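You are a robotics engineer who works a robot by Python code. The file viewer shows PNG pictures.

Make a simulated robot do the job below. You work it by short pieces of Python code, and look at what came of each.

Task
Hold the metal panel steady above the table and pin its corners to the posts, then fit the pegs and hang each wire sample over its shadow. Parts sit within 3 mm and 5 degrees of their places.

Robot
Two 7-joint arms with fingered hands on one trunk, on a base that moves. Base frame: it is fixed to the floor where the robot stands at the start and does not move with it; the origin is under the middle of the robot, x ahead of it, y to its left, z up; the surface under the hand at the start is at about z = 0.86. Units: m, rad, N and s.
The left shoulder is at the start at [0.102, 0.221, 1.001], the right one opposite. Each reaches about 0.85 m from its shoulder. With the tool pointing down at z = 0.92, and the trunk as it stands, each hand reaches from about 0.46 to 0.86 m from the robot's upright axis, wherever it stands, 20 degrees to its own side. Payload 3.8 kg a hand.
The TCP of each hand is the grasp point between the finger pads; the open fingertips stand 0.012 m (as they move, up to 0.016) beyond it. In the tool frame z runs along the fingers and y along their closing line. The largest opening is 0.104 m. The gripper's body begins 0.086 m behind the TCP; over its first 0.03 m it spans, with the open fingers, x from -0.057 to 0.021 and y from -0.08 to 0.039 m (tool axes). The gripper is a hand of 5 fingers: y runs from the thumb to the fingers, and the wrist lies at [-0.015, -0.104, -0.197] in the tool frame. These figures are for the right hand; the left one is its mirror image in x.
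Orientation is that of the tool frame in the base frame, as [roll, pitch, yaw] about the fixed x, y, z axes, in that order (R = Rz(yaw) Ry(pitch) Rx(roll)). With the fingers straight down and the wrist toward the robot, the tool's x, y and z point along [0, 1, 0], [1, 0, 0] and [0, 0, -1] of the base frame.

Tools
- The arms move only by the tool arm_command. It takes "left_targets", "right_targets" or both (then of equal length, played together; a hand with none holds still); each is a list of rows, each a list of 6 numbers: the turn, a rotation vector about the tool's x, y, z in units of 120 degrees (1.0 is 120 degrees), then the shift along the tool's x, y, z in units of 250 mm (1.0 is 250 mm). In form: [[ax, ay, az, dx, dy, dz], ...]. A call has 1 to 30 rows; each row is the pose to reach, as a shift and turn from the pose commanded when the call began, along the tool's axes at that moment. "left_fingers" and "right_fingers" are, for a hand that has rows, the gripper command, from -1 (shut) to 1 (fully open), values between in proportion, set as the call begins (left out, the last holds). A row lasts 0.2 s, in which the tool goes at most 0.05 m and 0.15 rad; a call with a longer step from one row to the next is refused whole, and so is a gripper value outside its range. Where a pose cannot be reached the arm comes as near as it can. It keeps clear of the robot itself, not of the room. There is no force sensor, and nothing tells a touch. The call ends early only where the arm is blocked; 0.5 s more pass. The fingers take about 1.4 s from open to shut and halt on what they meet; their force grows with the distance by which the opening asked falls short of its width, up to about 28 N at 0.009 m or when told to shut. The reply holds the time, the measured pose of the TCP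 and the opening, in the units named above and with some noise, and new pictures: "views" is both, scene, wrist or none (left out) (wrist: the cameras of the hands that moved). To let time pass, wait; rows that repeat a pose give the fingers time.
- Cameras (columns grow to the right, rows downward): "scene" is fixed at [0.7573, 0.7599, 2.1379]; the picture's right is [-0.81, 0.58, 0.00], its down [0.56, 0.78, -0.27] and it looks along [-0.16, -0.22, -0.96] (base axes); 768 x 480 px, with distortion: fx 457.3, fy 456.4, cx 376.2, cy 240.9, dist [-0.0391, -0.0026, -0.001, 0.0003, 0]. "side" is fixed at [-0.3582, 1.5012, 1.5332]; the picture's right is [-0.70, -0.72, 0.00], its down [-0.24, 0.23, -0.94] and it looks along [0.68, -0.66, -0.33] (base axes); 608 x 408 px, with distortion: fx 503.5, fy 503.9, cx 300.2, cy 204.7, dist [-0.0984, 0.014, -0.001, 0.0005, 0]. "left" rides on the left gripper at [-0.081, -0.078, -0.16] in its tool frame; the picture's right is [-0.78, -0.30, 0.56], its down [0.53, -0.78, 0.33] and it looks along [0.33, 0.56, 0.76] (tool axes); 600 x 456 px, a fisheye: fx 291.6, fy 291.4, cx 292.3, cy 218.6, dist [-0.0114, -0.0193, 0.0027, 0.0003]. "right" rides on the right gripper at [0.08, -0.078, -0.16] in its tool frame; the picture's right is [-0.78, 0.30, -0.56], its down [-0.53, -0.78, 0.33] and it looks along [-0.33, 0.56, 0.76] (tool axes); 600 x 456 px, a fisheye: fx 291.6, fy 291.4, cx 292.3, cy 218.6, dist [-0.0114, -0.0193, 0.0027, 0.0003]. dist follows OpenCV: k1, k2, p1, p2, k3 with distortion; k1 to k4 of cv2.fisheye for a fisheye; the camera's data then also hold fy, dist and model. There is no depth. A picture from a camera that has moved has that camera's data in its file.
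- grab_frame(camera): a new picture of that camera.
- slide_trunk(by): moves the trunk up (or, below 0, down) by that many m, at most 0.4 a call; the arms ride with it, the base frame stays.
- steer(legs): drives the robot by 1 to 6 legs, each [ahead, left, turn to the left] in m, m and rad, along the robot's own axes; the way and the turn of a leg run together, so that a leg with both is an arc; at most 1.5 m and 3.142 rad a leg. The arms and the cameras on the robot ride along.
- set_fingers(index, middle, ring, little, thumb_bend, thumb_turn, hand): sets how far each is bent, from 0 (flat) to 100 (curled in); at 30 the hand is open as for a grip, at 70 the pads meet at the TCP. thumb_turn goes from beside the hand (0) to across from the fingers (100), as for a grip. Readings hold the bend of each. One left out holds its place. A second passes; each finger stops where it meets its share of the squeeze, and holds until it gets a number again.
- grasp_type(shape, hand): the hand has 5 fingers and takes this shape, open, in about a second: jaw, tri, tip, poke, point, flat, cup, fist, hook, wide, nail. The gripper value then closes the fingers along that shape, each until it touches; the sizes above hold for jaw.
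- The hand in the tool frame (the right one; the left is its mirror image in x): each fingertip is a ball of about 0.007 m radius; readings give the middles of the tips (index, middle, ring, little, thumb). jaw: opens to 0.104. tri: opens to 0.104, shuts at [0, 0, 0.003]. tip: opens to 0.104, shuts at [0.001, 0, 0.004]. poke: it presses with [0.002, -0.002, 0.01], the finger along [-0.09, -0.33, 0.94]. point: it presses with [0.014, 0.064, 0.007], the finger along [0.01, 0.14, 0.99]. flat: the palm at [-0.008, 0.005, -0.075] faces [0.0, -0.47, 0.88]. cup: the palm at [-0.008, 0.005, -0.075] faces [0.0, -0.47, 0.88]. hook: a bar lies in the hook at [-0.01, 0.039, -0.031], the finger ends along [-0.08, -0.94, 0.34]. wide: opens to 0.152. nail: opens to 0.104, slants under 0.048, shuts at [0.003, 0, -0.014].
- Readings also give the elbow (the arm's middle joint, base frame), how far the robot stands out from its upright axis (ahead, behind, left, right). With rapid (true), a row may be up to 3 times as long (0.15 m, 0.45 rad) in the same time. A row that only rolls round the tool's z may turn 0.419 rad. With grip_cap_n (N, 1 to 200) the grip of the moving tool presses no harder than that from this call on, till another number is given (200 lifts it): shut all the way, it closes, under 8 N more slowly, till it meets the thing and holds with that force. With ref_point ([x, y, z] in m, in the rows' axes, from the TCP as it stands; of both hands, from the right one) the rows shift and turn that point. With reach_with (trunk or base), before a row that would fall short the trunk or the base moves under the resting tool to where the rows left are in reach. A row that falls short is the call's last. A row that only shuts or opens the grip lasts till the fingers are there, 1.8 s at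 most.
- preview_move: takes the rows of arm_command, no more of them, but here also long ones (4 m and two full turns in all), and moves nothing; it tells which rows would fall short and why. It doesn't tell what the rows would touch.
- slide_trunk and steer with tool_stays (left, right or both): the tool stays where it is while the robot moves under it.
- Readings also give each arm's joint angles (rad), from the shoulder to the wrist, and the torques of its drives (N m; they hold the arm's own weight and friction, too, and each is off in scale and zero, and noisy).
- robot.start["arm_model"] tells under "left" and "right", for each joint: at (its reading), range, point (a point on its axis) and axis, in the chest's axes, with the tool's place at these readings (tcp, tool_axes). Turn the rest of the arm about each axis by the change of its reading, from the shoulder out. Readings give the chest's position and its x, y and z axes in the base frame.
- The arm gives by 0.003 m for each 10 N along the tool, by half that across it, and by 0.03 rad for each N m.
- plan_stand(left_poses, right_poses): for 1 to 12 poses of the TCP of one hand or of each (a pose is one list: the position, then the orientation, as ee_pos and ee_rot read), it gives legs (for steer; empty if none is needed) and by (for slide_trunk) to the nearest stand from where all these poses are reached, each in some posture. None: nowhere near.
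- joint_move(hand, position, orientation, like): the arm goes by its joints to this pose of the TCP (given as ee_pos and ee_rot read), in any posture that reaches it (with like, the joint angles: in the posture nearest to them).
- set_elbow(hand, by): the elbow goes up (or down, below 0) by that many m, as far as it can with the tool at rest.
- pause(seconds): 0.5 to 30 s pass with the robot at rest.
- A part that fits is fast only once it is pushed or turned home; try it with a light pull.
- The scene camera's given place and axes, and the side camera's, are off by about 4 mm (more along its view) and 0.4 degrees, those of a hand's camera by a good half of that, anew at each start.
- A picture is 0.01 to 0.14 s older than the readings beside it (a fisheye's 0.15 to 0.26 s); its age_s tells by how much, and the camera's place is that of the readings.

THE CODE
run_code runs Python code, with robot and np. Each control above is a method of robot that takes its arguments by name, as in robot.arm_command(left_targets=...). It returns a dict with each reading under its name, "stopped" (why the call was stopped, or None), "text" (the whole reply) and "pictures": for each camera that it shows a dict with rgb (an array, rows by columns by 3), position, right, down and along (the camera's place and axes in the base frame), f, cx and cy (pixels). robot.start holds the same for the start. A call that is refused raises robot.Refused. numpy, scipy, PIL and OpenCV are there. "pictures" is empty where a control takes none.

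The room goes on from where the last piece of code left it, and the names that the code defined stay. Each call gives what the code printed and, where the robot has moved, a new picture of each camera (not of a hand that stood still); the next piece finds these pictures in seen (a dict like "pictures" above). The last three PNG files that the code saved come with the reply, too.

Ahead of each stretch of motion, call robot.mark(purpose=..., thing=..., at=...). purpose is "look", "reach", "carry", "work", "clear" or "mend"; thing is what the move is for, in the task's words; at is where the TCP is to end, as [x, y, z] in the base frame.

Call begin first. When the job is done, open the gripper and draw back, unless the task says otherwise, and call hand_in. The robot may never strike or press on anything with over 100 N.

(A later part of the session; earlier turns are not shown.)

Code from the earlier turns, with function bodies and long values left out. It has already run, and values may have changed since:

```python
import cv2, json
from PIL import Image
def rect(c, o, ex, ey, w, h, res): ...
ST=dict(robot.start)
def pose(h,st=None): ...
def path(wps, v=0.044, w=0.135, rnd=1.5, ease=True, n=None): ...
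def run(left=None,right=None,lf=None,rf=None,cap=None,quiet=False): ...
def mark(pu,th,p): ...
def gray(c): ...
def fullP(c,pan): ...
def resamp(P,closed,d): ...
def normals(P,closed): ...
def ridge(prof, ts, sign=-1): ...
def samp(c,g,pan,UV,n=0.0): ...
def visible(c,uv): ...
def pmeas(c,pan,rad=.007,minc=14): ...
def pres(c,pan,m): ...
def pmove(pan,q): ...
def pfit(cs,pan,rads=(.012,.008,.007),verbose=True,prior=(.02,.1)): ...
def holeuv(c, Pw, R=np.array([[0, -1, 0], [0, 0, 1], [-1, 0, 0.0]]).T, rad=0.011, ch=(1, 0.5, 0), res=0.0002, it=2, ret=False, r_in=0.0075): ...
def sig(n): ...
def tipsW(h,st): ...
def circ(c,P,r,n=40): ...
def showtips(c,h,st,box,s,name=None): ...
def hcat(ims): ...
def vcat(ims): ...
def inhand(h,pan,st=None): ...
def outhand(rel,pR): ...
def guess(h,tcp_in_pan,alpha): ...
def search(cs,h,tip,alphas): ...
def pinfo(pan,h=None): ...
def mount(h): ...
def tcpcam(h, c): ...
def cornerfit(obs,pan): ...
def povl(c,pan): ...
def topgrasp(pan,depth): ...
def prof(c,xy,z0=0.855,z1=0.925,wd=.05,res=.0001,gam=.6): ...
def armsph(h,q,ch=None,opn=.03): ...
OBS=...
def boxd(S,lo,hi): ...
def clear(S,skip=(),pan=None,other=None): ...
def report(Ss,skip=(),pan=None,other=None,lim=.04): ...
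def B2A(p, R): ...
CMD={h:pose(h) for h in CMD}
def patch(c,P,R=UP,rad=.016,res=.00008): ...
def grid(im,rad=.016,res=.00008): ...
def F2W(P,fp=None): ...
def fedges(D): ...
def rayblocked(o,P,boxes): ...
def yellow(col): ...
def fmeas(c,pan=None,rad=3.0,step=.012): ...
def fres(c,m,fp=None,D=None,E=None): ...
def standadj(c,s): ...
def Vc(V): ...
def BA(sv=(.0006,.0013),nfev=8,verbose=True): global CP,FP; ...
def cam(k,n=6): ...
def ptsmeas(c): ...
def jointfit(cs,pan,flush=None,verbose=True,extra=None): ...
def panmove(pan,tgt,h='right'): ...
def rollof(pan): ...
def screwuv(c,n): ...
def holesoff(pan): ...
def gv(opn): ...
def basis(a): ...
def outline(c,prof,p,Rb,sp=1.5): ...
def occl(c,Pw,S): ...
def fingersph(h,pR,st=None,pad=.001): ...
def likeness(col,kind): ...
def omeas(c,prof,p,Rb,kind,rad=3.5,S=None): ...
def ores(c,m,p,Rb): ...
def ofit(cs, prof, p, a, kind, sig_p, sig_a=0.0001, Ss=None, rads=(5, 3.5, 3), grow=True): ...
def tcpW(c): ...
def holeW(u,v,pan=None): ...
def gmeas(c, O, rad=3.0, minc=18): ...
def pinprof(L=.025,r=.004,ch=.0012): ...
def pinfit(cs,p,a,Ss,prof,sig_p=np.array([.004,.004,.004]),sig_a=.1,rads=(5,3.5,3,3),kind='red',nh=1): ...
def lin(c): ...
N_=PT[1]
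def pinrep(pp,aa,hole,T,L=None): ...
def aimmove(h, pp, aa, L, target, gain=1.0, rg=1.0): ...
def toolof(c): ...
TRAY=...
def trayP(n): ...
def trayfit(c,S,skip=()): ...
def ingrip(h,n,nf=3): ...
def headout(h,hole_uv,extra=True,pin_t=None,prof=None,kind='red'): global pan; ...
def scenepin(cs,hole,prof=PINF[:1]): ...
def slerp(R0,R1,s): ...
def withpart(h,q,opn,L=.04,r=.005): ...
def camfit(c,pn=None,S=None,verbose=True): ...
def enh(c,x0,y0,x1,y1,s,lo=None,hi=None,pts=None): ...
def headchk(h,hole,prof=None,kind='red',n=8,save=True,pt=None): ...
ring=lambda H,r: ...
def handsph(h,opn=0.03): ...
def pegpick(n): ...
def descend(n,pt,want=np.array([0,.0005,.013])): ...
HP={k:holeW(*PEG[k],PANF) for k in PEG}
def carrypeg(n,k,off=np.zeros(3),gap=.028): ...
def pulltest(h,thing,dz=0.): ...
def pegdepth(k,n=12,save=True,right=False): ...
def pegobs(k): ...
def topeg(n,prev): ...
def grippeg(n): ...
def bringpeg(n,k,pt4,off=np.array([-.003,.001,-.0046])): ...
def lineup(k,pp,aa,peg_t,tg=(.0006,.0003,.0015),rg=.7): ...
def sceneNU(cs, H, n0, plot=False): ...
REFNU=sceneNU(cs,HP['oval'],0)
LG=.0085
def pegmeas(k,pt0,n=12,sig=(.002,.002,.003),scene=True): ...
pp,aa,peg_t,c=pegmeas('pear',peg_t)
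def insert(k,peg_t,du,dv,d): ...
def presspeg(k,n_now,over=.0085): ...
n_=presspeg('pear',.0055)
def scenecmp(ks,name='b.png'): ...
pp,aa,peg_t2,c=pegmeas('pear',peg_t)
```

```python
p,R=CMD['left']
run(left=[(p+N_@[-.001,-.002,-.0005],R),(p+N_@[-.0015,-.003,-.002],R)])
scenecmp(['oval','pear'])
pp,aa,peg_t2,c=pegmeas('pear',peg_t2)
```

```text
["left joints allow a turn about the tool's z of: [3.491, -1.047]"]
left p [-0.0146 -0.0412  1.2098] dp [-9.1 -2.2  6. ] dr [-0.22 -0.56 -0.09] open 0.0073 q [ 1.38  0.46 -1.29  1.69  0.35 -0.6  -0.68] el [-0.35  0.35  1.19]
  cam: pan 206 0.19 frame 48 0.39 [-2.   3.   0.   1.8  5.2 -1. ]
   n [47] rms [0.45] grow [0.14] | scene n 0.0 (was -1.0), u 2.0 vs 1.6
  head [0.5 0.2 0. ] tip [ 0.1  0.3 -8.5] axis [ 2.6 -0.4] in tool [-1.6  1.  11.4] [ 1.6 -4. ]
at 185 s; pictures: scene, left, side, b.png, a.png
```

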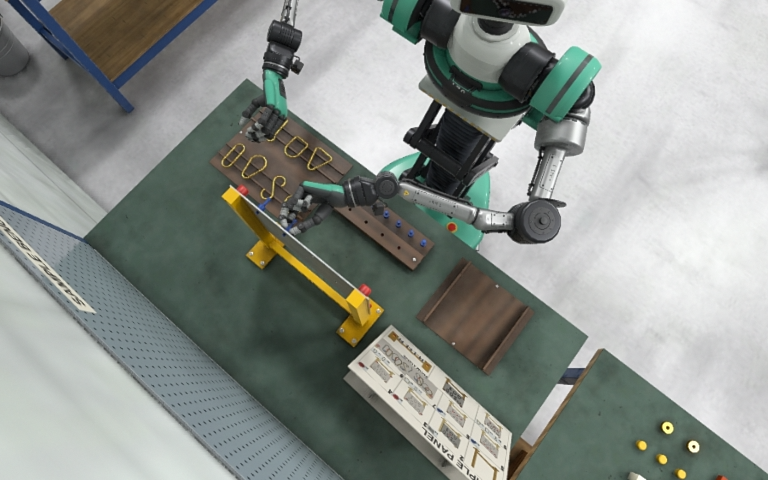

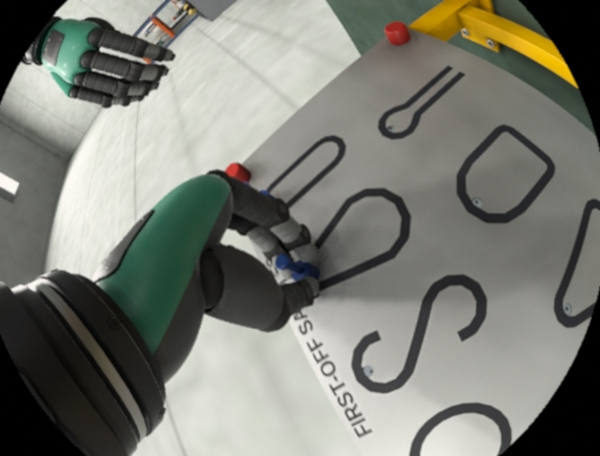

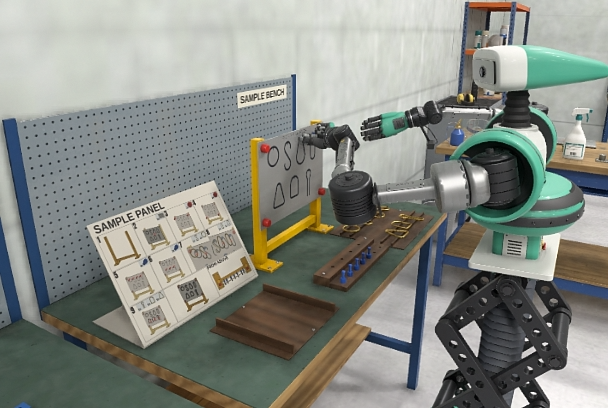

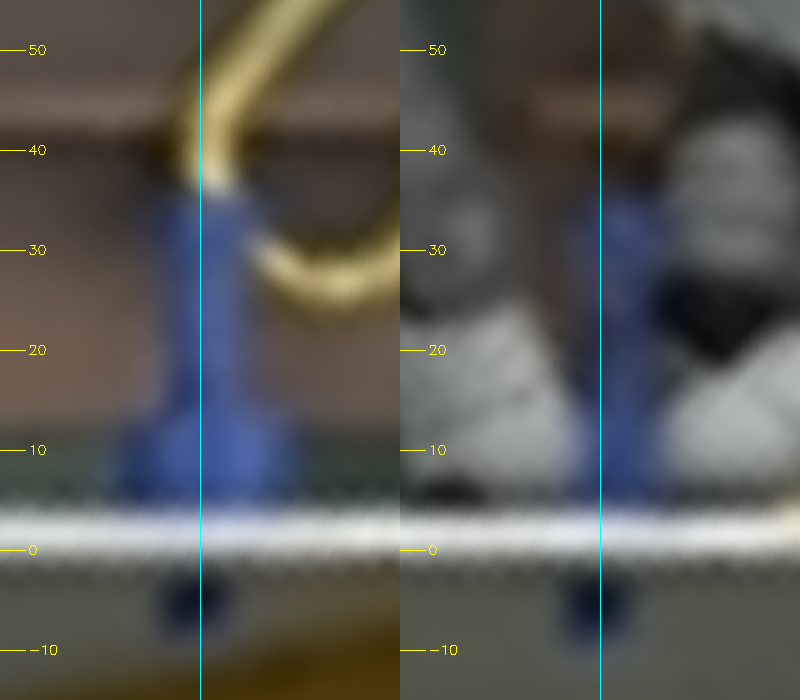

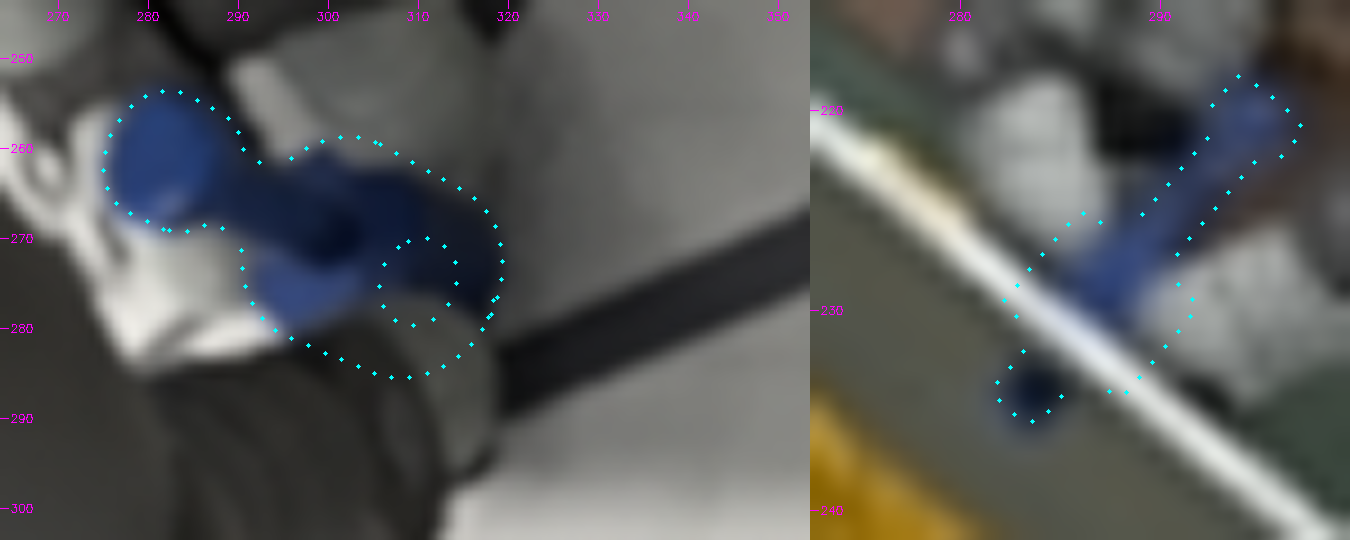

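```python
def pulltest(h,thing,dz=0.,dy=0.):
    p,R=CMD[h]; pm,Rm=pose(h)
    p1=np.array([pm[0]-0.001,p[1]+dy,p[2]+dz]); p2=p1+[-.005,0,.001]
    mark('work',thing+': light pull',p2)
    r=run(**{h:[((p+p1)/2,R),(p1,R),((p1+p2)/2,R),(p2,R)],h[0]+'f':-1},cap=3)
pulltest('left','peg',.004,-.0015); scenecmp(['oval','pear'])
pp,aa,peg_t2,c=pegmeas('pear',peg_t2)
```

```text
["left joints allow a turn about the tool's z of: [3.491, -1.047]"]
left p [-0.0169 -0.0395  1.2091] dp [3.8 1.  0.3] dr [-0.02 -0.03  0.35] open 0.0076 q [ 1.38  0.47 -1.28  1.72  0.35 -0.64 -0.68] el [-0.36  0.35  1.19]
  cam: pan 209 0.18 frame 54 0.41 [-1.   2.2  0.4  1.8  2.4 -0.1]
   n [53] rms [0.47] grow [-0.05] | scene n -0.2 (was 2.0), u 1.3 vs 0.4
  head [ 0.5  0.2 -0.2] tip [ 0.6  0.3 -8.7] axis [-0.4 -0.3] in tool [-1.3  2.2 13.8] [ 2.4 -0.8]
at 186 s; pictures: scene, right, side, b.png, a.png
```

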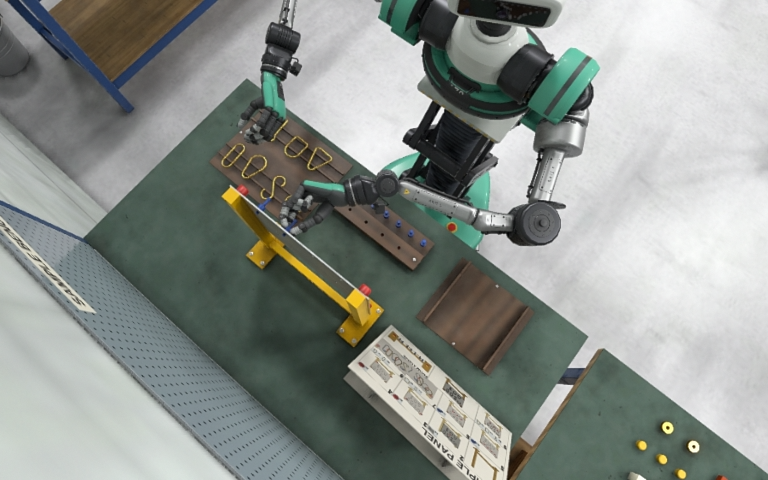

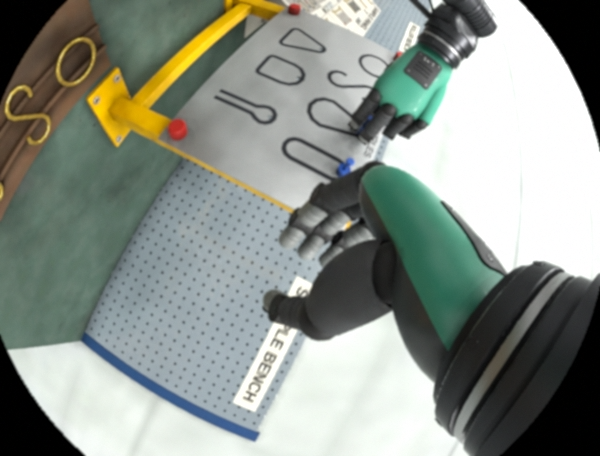

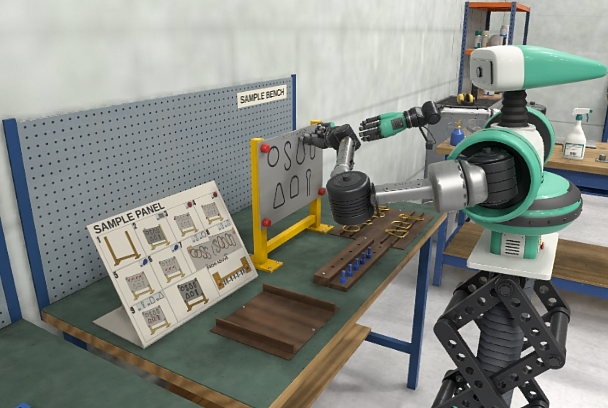

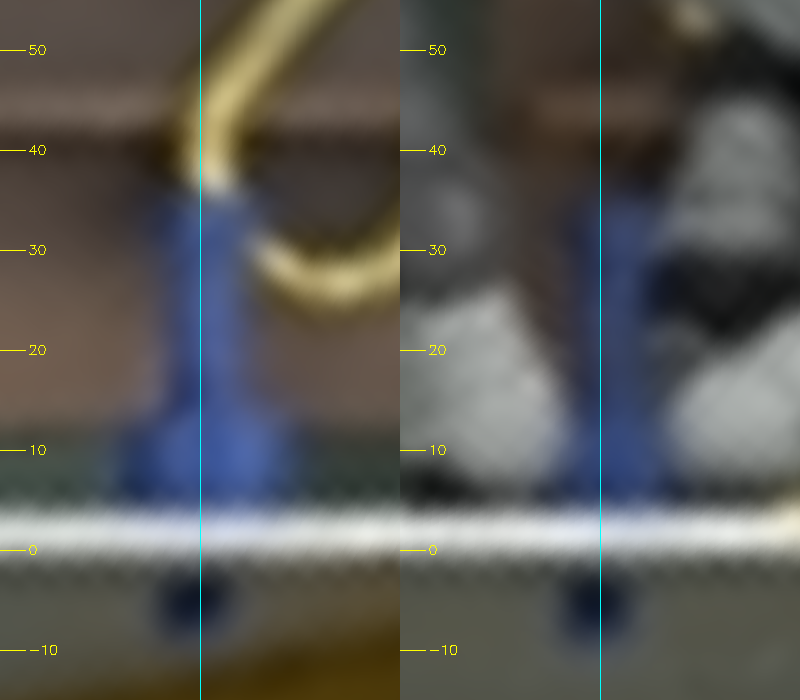

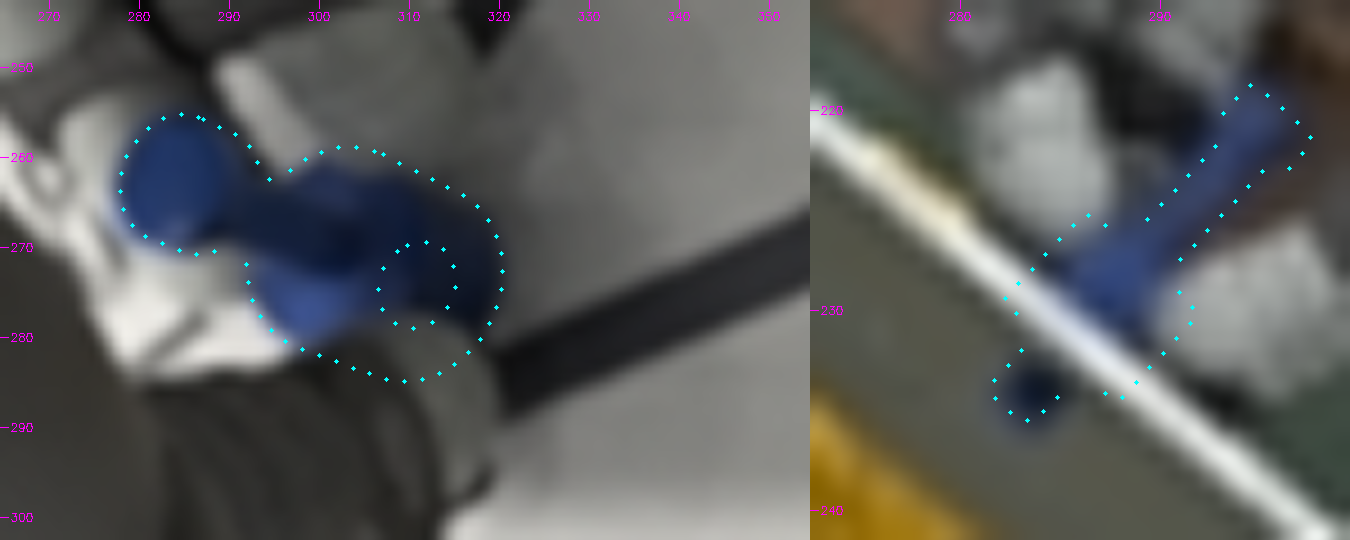

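```python
WANT=np.array([.0008,.002,.015])
def fetchpeg(n,prev,k,off):
    pt=topeg(n,prev)
    pt2,c3=descend(n,pt,WANT)
    assert abs(pt2[0])<.0025 and abs(pt2[1]-.0015)<.003 and .0135<pt2[2]<.0168, 'grip is off'
    pt4=grippeg(n); assert .003<ST['left_opening']<.013
    return bringpeg(n,k,np.array([-.001,.001,pt2[2]-.001]),off)
pp,aa,peg_t,c=fetchpeg('blue2','pear','S',np.array([-.003,-.001,-.003]))
```

```text
17 rows, margin 0.36 err 0.0000
clear: {'peg_peark': (8, 0), 'peg_pear': (9, 0), 'blue2k': (14, 16), 'panel': (16, 0), 'blue3k': (21, 16)}
["left joints allow a turn about the tool's z of: [3.491, -1.047]"]
  cam: pan 207 0.19 frame 56 0.37 [-1.5  2.6  0.1  0.4  1.   1. ]
   left n [79] rms [0.38] grow [-0.22] [ 0.  -0.   0.4]
   scene n [14] rms [0.49] grow [0.1] [0.6 0.4 0.4]
["left joints allow a turn about the tool's z of: [3.142, -1.571]"]
left p [-0.2632 -0.0121  0.9315] dp [-0.8 -0.3  0.9] dr [ 0.07 -0.28 -0.08] open 0.026 q [ 0.86  0.57 -1.12  1.98  1.   -1.14 -0.04] el [-0.43  0.38  1.08]
n [60] rms [0.21] grow [0.11] cam corr [-1.9 -1.7 -0.1  0.5 -0.1  0. ] in tool [ 1.5  1.  58.8] at [-0.257  -0.0131  0.8748]
["left joints allow a turn about the tool's z of: [2.967, -1.745]"]
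left p [-0.2603 -0.0095  0.8887] dp [1.8 1.1 1.9] dr [ 0.07 -0.28 -0.08] open 0.026 q [ 0.8   0.57 -1.16  1.92  0.95 -1.05 -0.08] el [-0.44  0.38  1.06]
n [77] rms [0.37] grow [0.28] cam corr [-2.2 -2.8 -1.5  0.1  0.2  0.4] in tool [ 1.1  2.3 16.7] at [-0.2571 -0.0134  0.8748]
["left joints allow a turn about the tool's z of: [2.967, -1.745]"]
[[-0.0092, 0.0105, 0.0037], [0.0091, 0.0102, 0.0043], [0.0006, -0.0126, 0.0027]] 0.0097
n [48] rms [0.39] grow [0.39] cam corr [-1.7 -2.9 -1.3 -0.1  0.1  0.2] in tool [ 0.9  1.4 16.3] at [-0.2579 -0.0127  0.8748]
18 rows, margin 0.30 err 0.0000
clear: {'panel': (11, 14), 'blue3k': (33, 0), 'peg_peark': (36, 14), 'trayR': (38, 0)}
["left joints allow a turn about the tool's z of: [3.665, -1.222]"]
left p [-0.0398  0.0361  1.2078] dp [-1.6 -0.6  1.2] dr [-0.1  -0.29  0.09] open 0.0067 q [ 1.28  0.71 -1.2   1.93  0.34 -0.6  -0.7 ] el [-0.4   0.42  1.17]
  cam: pan 259 0.15 frame 67 0.43 [-2.8  2.1  0.8  0.7  6.9 -0.8]
   n [44] rms [0.47] grow [-0.08] | scene n 23.3 (was 20.4), u 2.9 vs 1.9
  head [ 0.6  0.5 23.3] tip [ 0.4  0.2 14.8] axis [1.9 2.2] in tool [-1.3  0.1 12.8] [-2.3 -1.2]
at 198 s; pictures: scene, left, side, a.png
```

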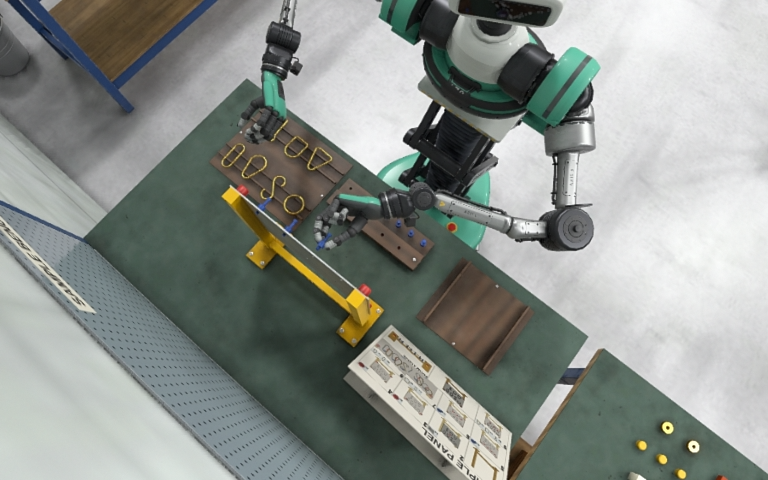

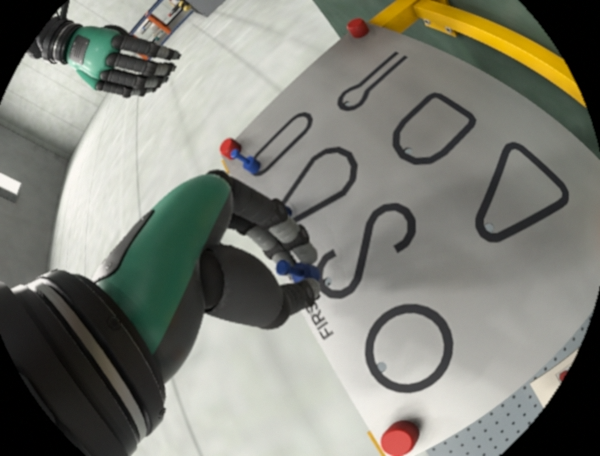

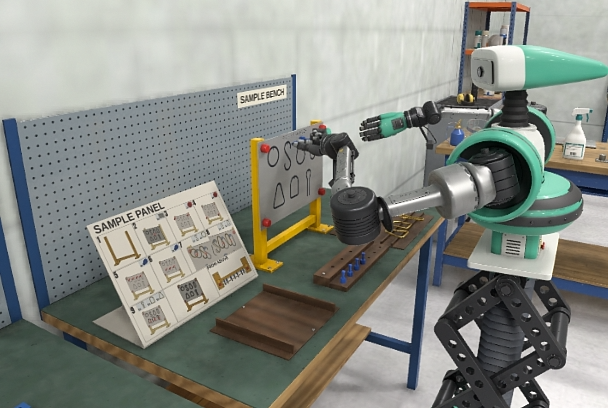

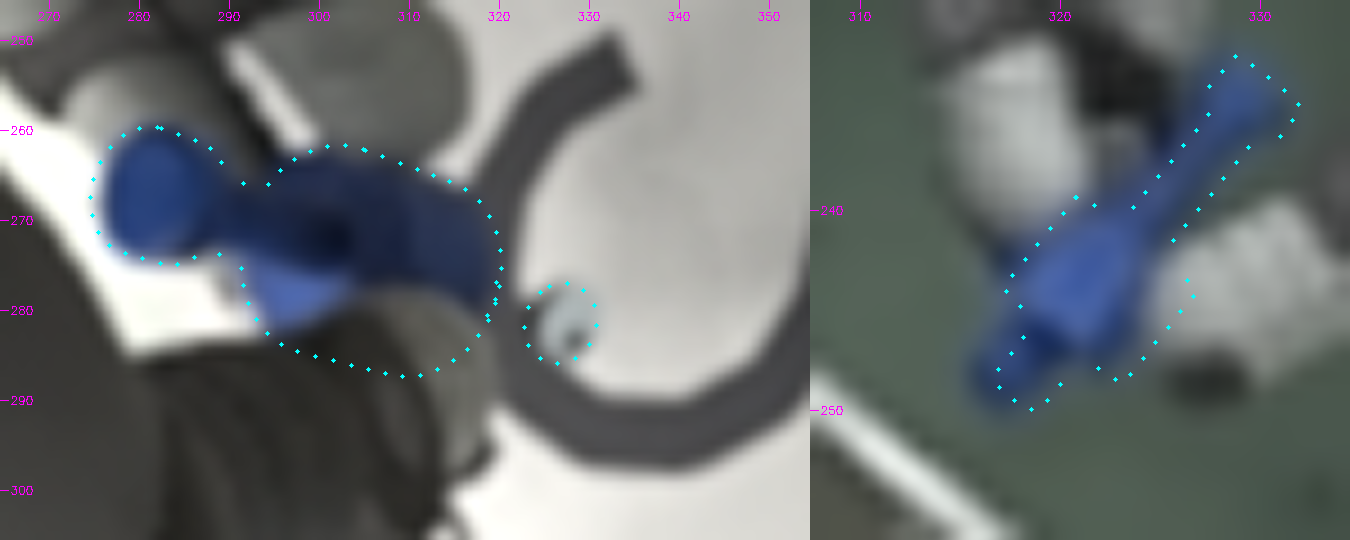

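```python
def lineup(k,pp,aa,peg_t,tg=(.0004,.0004,.0025),rg=.7):
    p1,R1=aimmove('left',pp,aa,LG,HP[k]+N_@np.array(tg),rg=rg)
    run(left=path([CMD['left'],(p1,R1)],v=.008,rnd=1))
    return pegmeas(k,peg_t)
pp,aa,peg_t,c=lineup('S',pp,aa,peg_t,(.0001,.0002,.003))
```

```text
["left joints allow a turn about the tool's z of: [3.665, -1.396]"]
left p [-0.0268  0.0367  1.2074] dp [-0.4 -0.7  1.4] dr [ 0.18 -0.11  0.13] open 0.0067 q [ 1.28  0.71 -1.21  1.88  0.34 -0.53 -0.73] el [-0.39  0.41  1.17]
  cam: pan 253 0.15 frame 52 0.58 [-3.6  1.9 -0.4  2.1  5.3  1.4]
   n [49] rms [0.37] grow [-0.24] | scene n 9.4 (was 11.0), u 1.0 vs 0.8
  head [1.2 0.7 9.4] tip [1.5 0.7 0.9] axis [-1.4 -0.2] in tool [-0.   1.7 14.5] [-1.   0.9]
at 199 s; pictures: scene, left, side, a.png
```

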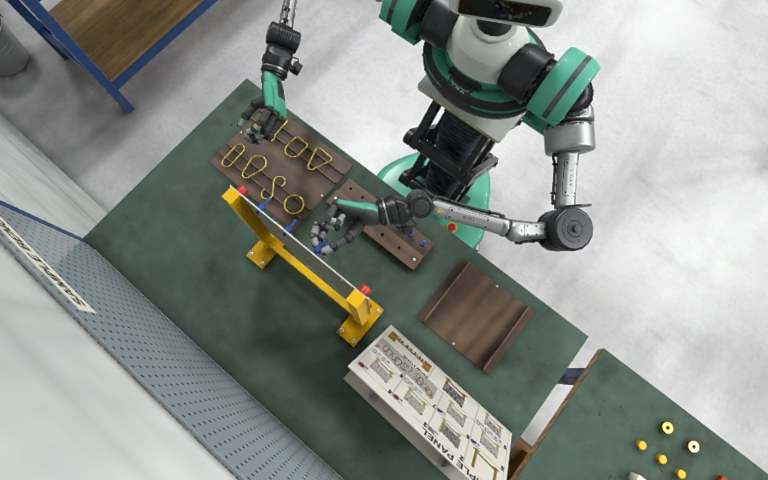

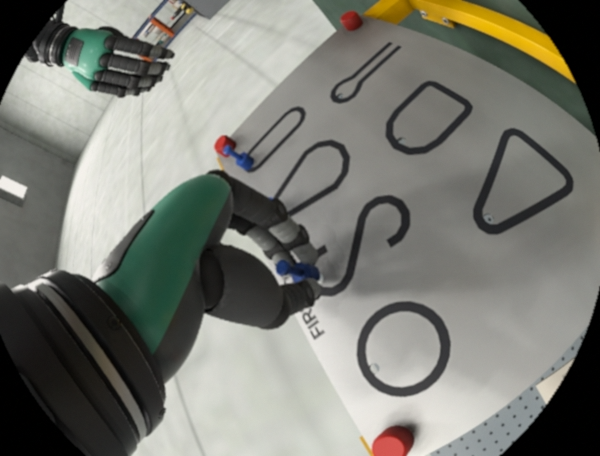

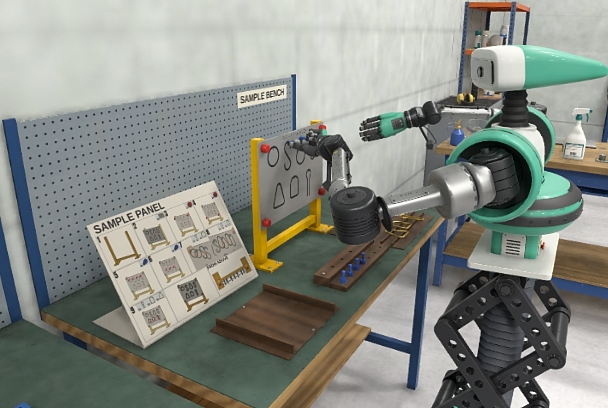

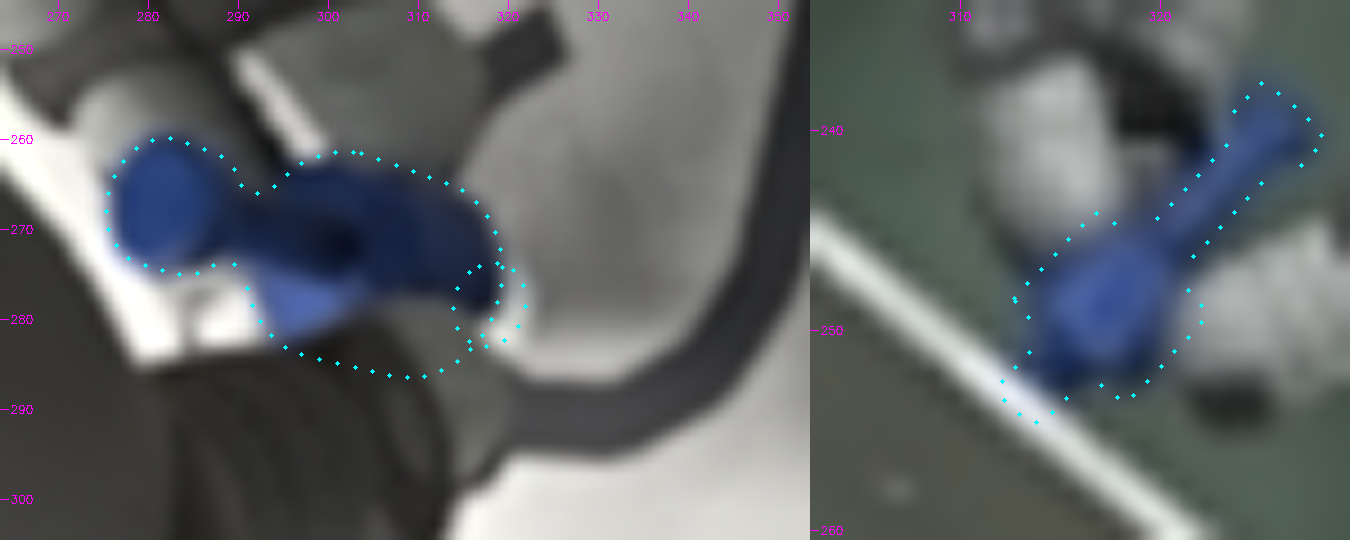

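```python
def presspeg(k,n_now,over=.0095,side=(-.0015,-.0042),scene=True):
    p,R=CMD['left']; defl=np.clip(p[0]-pose('left')[0][0],0,.004); d=n_now+over-defl
    mark('work','peg: press home',HP[k]+N_[:,2]*.012)
    run(left=[(p+N_@[side[0]*s**1.3,side[1]*s**1.3,-d*s],R) for s in (.25,.55,.8,1)],lf=-1,cap=20)
    return pegmeas(k,peg_t,scene=scene)
pp,aa,peg_t2,c=insert('S',peg_t,-.001,0,.007)
n_=N_[:,2]@(pp-HP['S']); tilt=np.degrees(np.linalg.norm((N_.T@aa)[:2]))
if n_<.0065 and tilt<4:
    pp,aa,peg_t2,c=presspeg('S',n_)
    if N_[:,2]@(pp-HP['S'])<.0012:
        pulltest('left','peg',.0038,-.0015); pp,aa,peg_t2,c=pegmeas('S',peg_t2)
scenecmp(['pear','S'])
```

```text
["left joints allow a turn about the tool's z of: [3.665, -1.396]"]
left p [-0.025   0.0377  1.2078] dp [-5.6 -0.7  1.8] dr [ 0.1  -0.21  0.  ] open 0.0077 q [ 1.29  0.7  -1.22  1.86  0.35 -0.51 -0.74] el [-0.4   0.41  1.18]
  cam: pan 252 0.14 frame 46 0.50 [-2.8  3.2 -0.2  2.8  3.4  0.7]
   n [47] rms [0.26] grow [0.02] | scene n 9.2 (was 7.8), u 0.7 vs 1.1
  head [1.4 1.6 9.2] tip [1.7 1.1 0.7] axis [-2.3  3.1] in tool [-0.7  1.6 13. ] [-4.2  2.1]
at 200 s; pictures: scene, side, a.png, b.png
```

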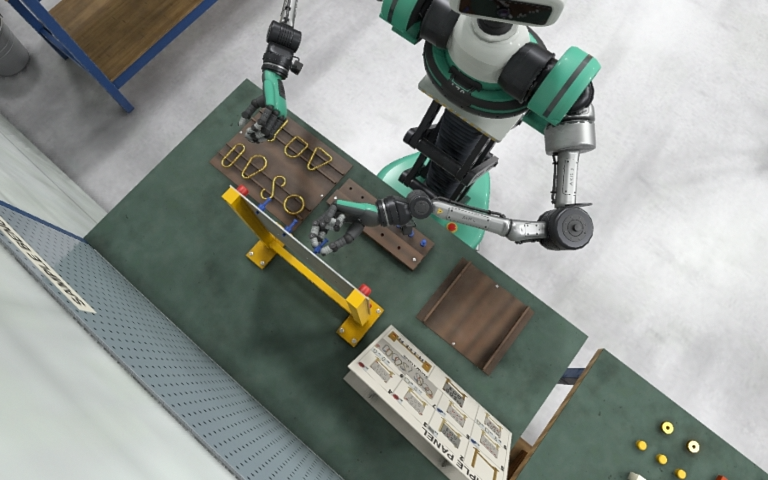

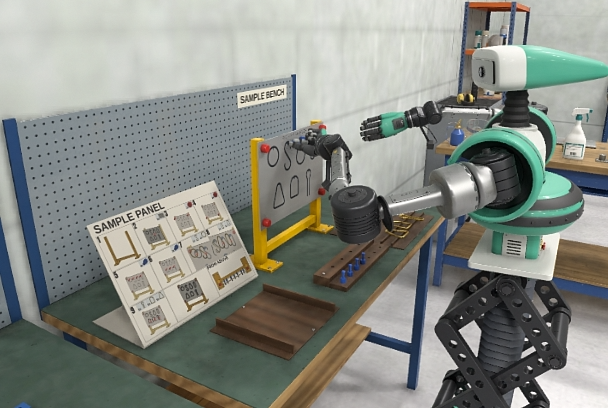

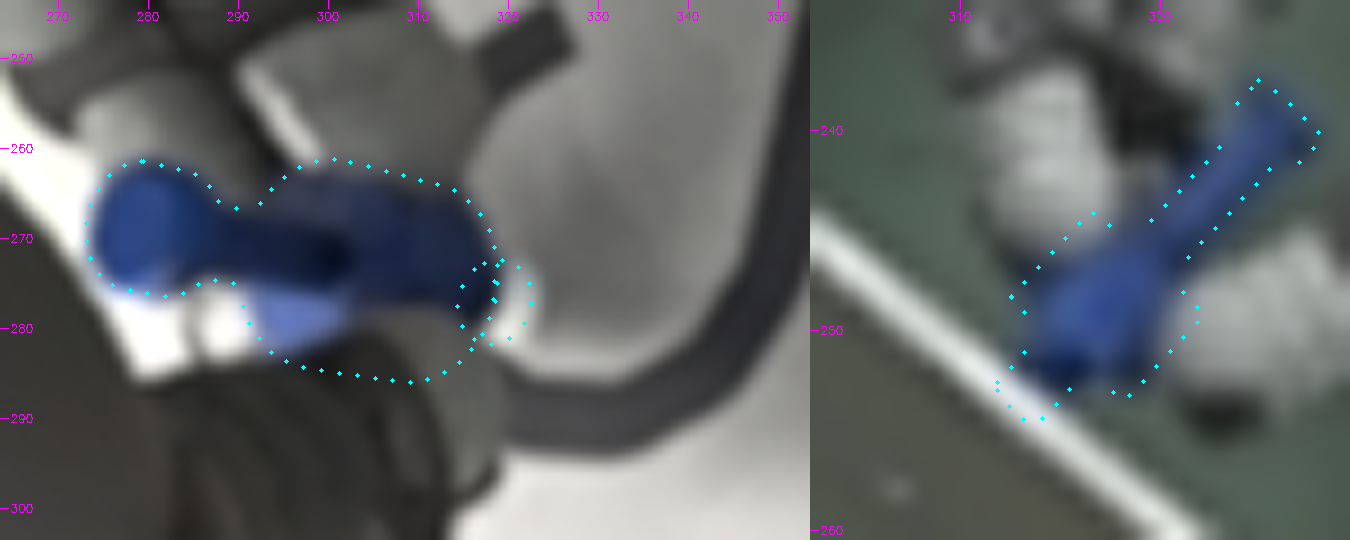

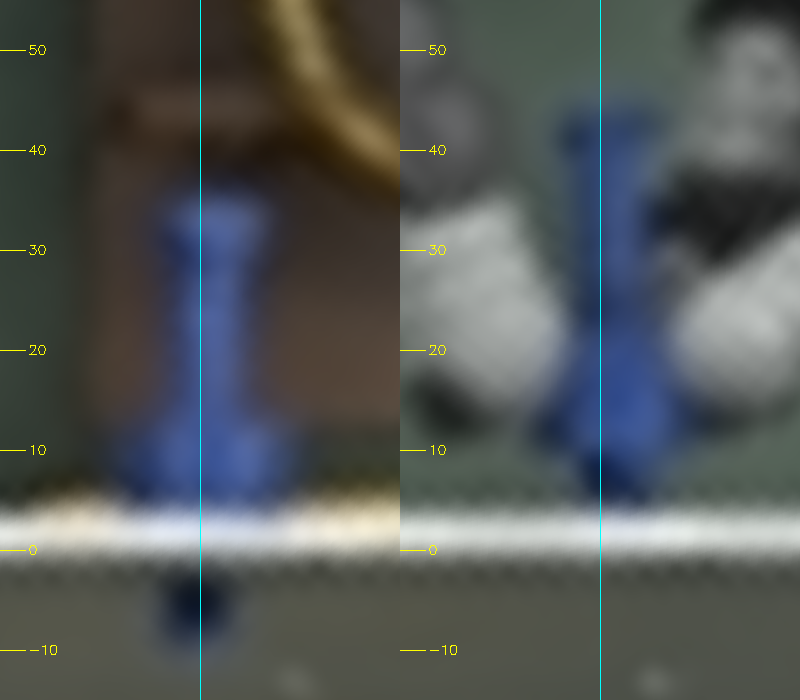

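```python
p,R=CMD['left']; mark('mend','peg',p+N_@[0,0,.006])
run(left=[(p+N_@[0,0,.004],R),(p+N_@[-.0004,-.0005,.0065],R)])
pp,aa,peg_t2,c=pegmeas('S',peg_t)
```

```text
["left joints allow a turn about the tool's z of: [3.665, -1.396]"]
left p [-0.0247  0.0388  1.208 ] dp [ 1.2 -0.1  2.5] dr [ 0.1  -0.21  0.  ] open 0.0074 q [ 1.29  0.71 -1.21  1.88  0.35 -0.52 -0.74] el [-0.39  0.41  1.17]
  cam: pan 249 0.15 frame 49 0.55 [-2.4  1.8  0.6  0.4  4.5  1.4]
   n [46] rms [0.35] grow [-0.04] | scene n 8.8 (was 8.1), u -0.5 vs -0.3
  head [-0.1  0.7  8.8] tip [0.  0.6 0.3] axis [-0.9  0.5] in tool [ 0.1  1.6 13.7] [-1.9  0.3]
at 201 s; pictures: scene, side, a.png
```

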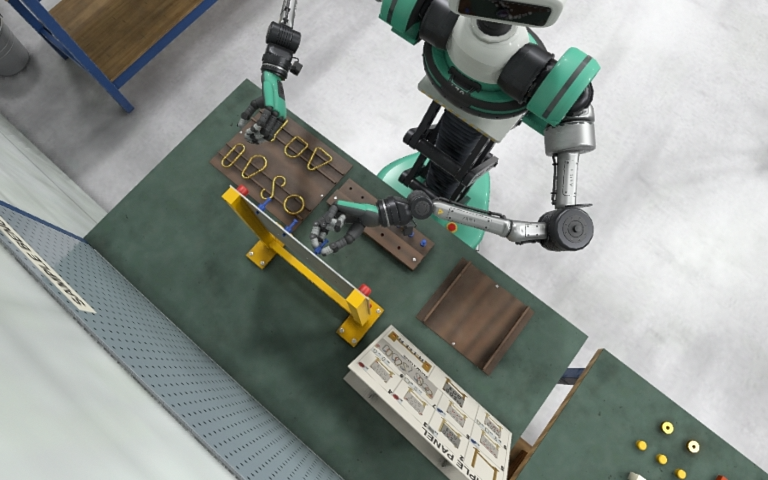

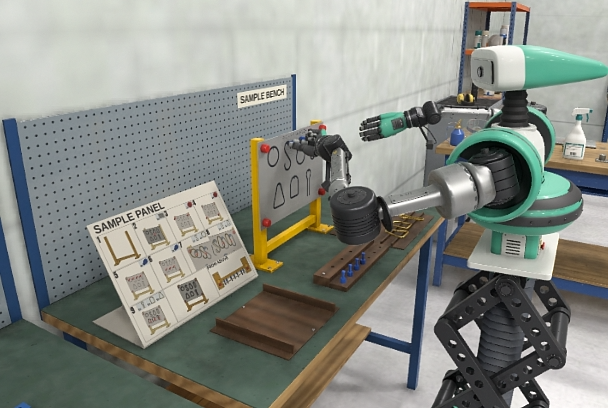

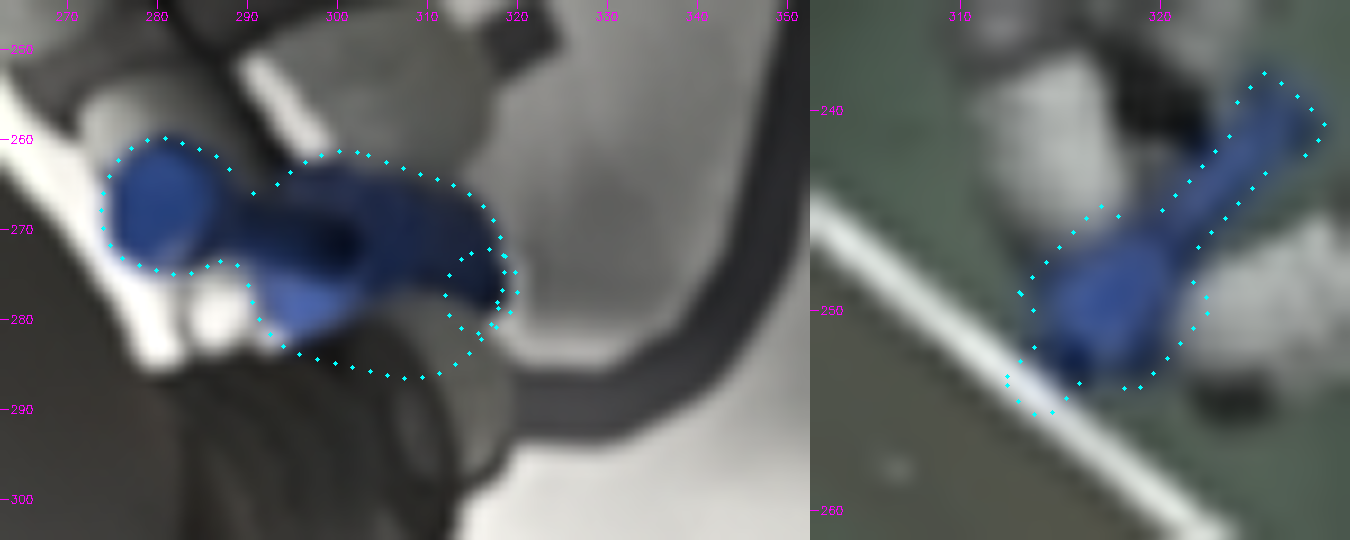

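```python
def seat(k,du,dv,d=.007,scene=True):
    global pp,aa,peg_t2,c
    mark('carry','peg',HP[k]+N_[:,2]*.013)
    p,R=CMD['left']; p1=p+N_@[du,dv,0]
    run(left=[(p1+N_@[0,0,-d*s],R) for s in ((.0,.25,.6,1) if np.hypot(du,dv)>.0005 else (.25,.6,1))])
    pp,aa,peg_t2,c=pegmeas(k,peg_t,scene=scene)
    n_=N_[:,2]@(pp-HP[k]); tilt=np.degrees(np.linalg.norm((N_.T@aa)[:2]))
    if n_<.007 and tilt<4.5:
        pp,aa,peg_t2,c=presspeg(k,n_,scene=scene)
        if N_[:,2]@(pp-HP[k])<.0012 and scene:
            pulltest('left','peg',.0038,-.0015); pp,aa,peg_t2,c=pegmeas(k,peg_t2); return True
    return False
peg_t=peg_t2
print(seat('S',.0001,0)); scenecmp(['pear','S'])
```

```text
["left joints allow a turn about the tool's z of: [3.665, -1.396]"]
left p [-0.0224  0.0376  1.2076] dp [-3.5 -1.1  2.1] dr [ 0.1  -0.21  0.  ] open 0.0077 q [ 1.29  0.7  -1.22  1.85  0.36 -0.5  -0.74] el [-0.39  0.41  1.18]
  cam: pan 245 0.14 frame 45 0.58 [-3.2  1.5 -0.  -0.8  4.3  1.2]
   n [47] rms [0.38] grow [-0.05] | scene n 5.7 (was 5.0), u 0.2 vs -0.0
  head [-0.2  1.1  5.7] tip [-0.1  0.6 -2.8] axis [-1.1  3.5] in tool [-0.4  1.6 13. ] [-4.8  1. ]
["left joints allow a turn about the tool's z of: [3.665, -1.396]"]
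left p [-0.0139  0.0392  1.2072] dp [-6.7 -1.   5.9] dr [-0.16 -0.66 -0.04] open 0.0065 q [ 1.29  0.69 -1.22  1.82  0.36 -0.47 -0.75] el [-0.39  0.41  1.18]
  cam: pan 240 0.14 frame 29 0.60 [-2.4  1.7  2.5  1.3  6.7  1.1]
   n [43] rms [0.35] grow [-0.02] | scene n 0.1 (was -1.8), u 0.3 vs 0.2
  head [ 0.2 -0.1  0.1] tip [ 0.3 -0.2 -8.4] axis [-0.3  0.7] in tool [-0.   1.9 11.7] [-2.6 -0.4]
["left joints allow a turn about the tool's z of: [3.665, -1.396]"]
left p [-0.0185  0.0389  1.2062] dp [1.5 0.3 0.1] dr [ 0.1  -0.21  0.17] open 0.0065 q [ 1.3   0.7  -1.22  1.85  0.36 -0.5  -0.75] el [-0.39  0.41  1.18]
  cam: pan 241 0.15 frame 33 0.68 [-2.2  1.6  0.3  0.3  2.9  1. ]
   n [50] rms [0.35] grow [-0.29] | scene n 0.3 (was 2.0), u -0.0 vs -0.7
  head [-0.1 -0.3  0.3] tip [ 0.1 -0.3 -8.2] axis [-1.4  0.1] in tool [-0.9  1.9 13.5] [-1.3  0.7]
True
at 205 s; pictures: scene, left, side, a.png, b.png
```

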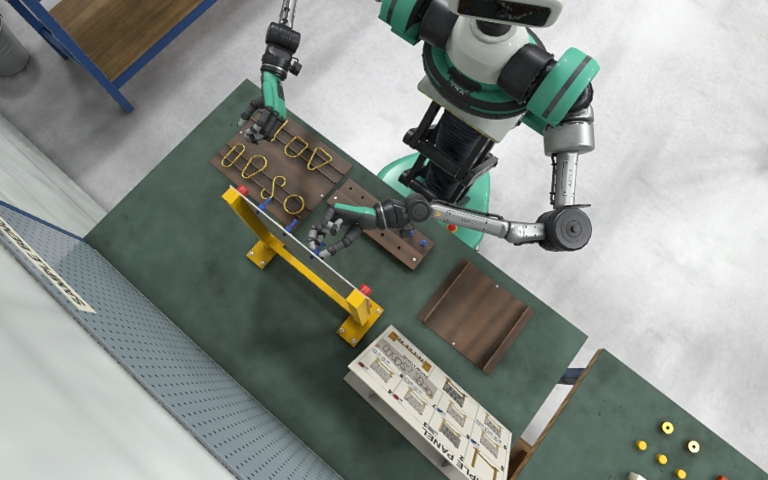

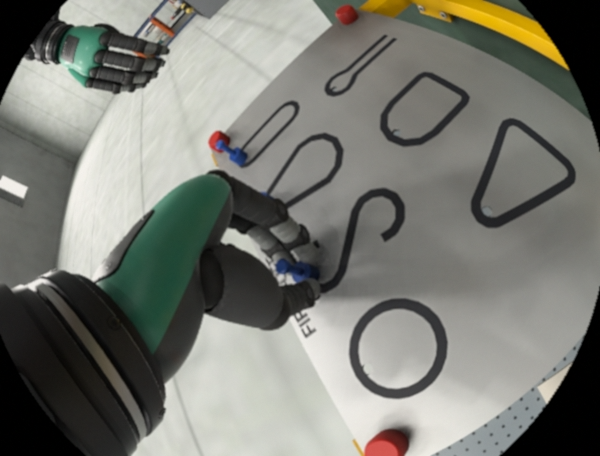

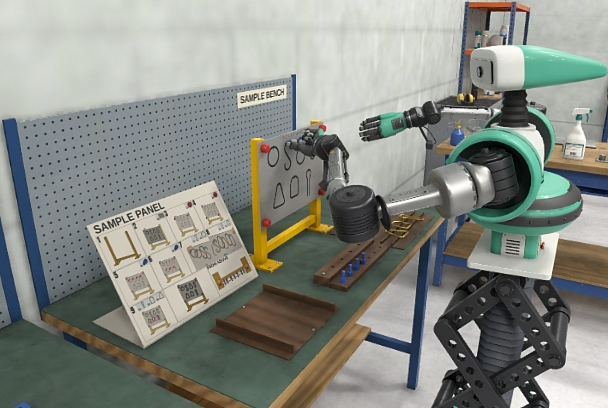

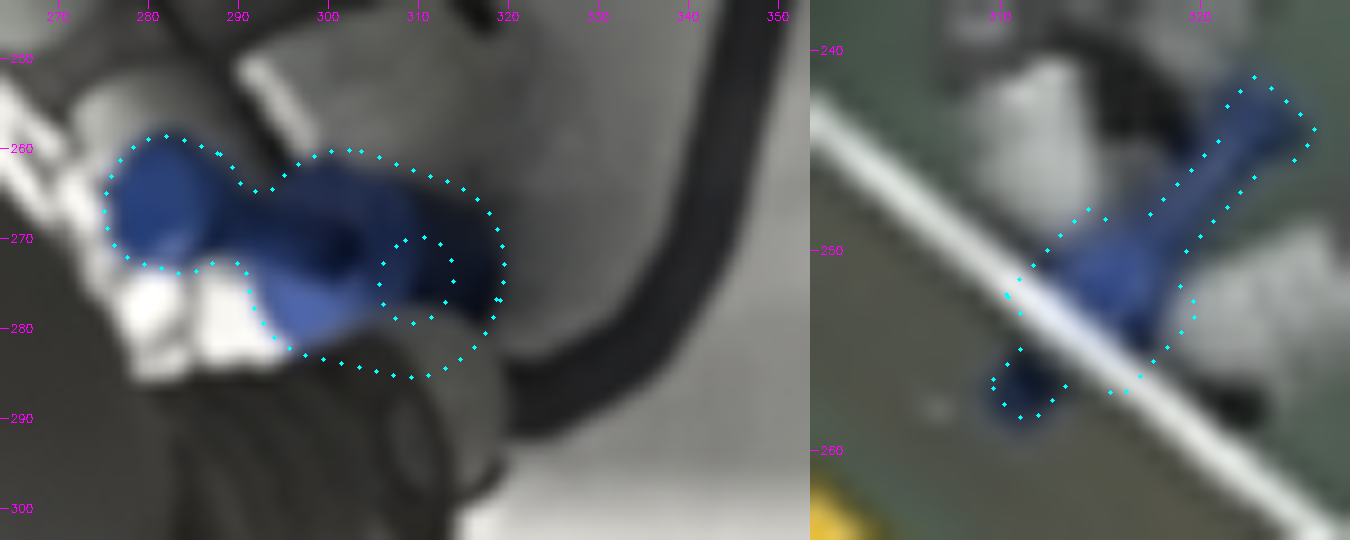

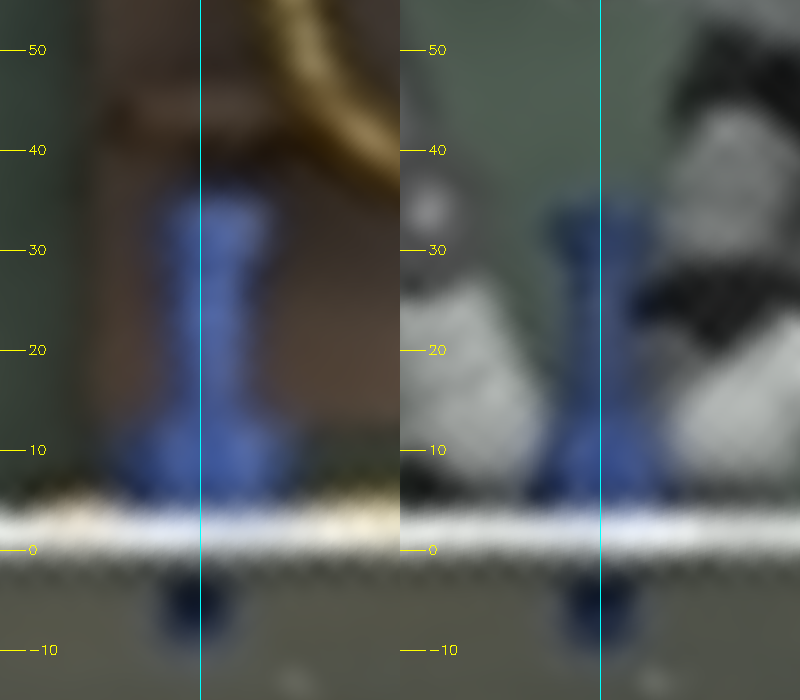

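```python
LG=.009; WANT=np.array([.0005,.0018,.0142])
def fetchpeg(n,prev,k,off,scene=True):
    pt=topeg(n,prev)
    pt2,c3=descend(n,pt,WANT)
    assert abs(pt2[0])<.0025 and abs(pt2[1]-.0015)<.003 and .0135<pt2[2]<.0172, 'grip is off'
    pt4=grippeg(n); assert .003<ST['left_opening']<.013
    z=pt2[2]-.0024
    pl=carrypeg(n,k,off,gap=.019+z-.013)
    mark('carry','peg',HP[k]+N_[:,2]*.013)
    run(left=pl)
    TRAY.pop(n); OBS.pop(n); OBS.pop(n+'k')
    return pegmeas(k,(np.array([-.0003,.0015,z]),np.array([0,0,-1.])),scene=scene)
pp,aa,peg_t,c=fetchpeg('blue3','S','ring',np.array([-.001,-.0005,-.003]))
```

```text
17 rows, margin 0.24 err 0.0000
clear: {'peg_Sk': (9, 0), 'peg_S': (9, 0), 'blue3k': (14, 16), 'panel': (16, 0), 'blue4k': (22, 16)}
["left joints allow a turn about the tool's z of: [3.665, -1.396]"]
  cam: pan 240 0.15 frame 41 0.59 [-2.3  3.2  1.1  1.2  4.4  0.4]
   left n [81] rms [0.36] grow [-0.2] [ 0.2  0.  -0.2]
   scene n [15] rms [0.38] grow [0.27] [ 0.1  0.  -0.7]
["left joints allow a turn about the tool's z of: [3.142, -1.571]"]
left p [-0.2623  0.0352  0.9315] dp [-0.2  1.7  0.9] dr [0.14 0.05 0.04] open 0.024 q [ 0.89  0.74 -1.14  2.04  1.11 -1.06 -0.09] el [-0.44  0.42  1.1 ]
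n [60] rms [0.4] grow [0.04] cam corr [-3.  -1.6 -0.2 -0.1 -0.3 -0.4] in tool [ 1.5  0.8 59.1] at [-0.257   0.0327  0.8748]
["left joints allow a turn about the tool's z of: [3.142, -1.745]"]
left p [-0.2618  0.0352  0.8857] dp [-0.2  0.4 -0. ] dr [ 0.16 -0.    0.04] open 0.024 q [ 0.82  0.73 -1.18  1.97  1.06 -0.98 -0.14] el [-0.45  0.42  1.08]
n [80] rms [0.44] grow [0.19] cam corr [-2.9 -1.3  0.5  0.2  0.2  0.3] in tool [ 0.5  2.  12.6] at [-0.2567  0.0323  0.8748]
Traceback (most recent call last):
  File "code144", line 14, in <module>
    pp,aa,peg_t,c=fetchpeg('blue3','S','ring',np.array([-.001,-.0005,-.003]))
                  ~~~~~~~~^^^^^^^^^^^^^^^^^^^^^^^^^^^^^^^^^^^^^^^^^^^^^^^^^^^
  File "code144", line 6, in fetchpeg
    assert abs(pt2[0])<.0025 and abs(pt2[1]-.0015)<.003 and .0135<pt2[2]<.0172, 'grip is off'
           ^^^^^^^^^^^^^^^^^^^^^^^^^^^^^^^^^^^^^^^^^^^^^^^^^^^^^^^^^^^^^^^^^^^
AssertionError: grip is off
at 211 s; pictures: scene, left, side, a.png
```

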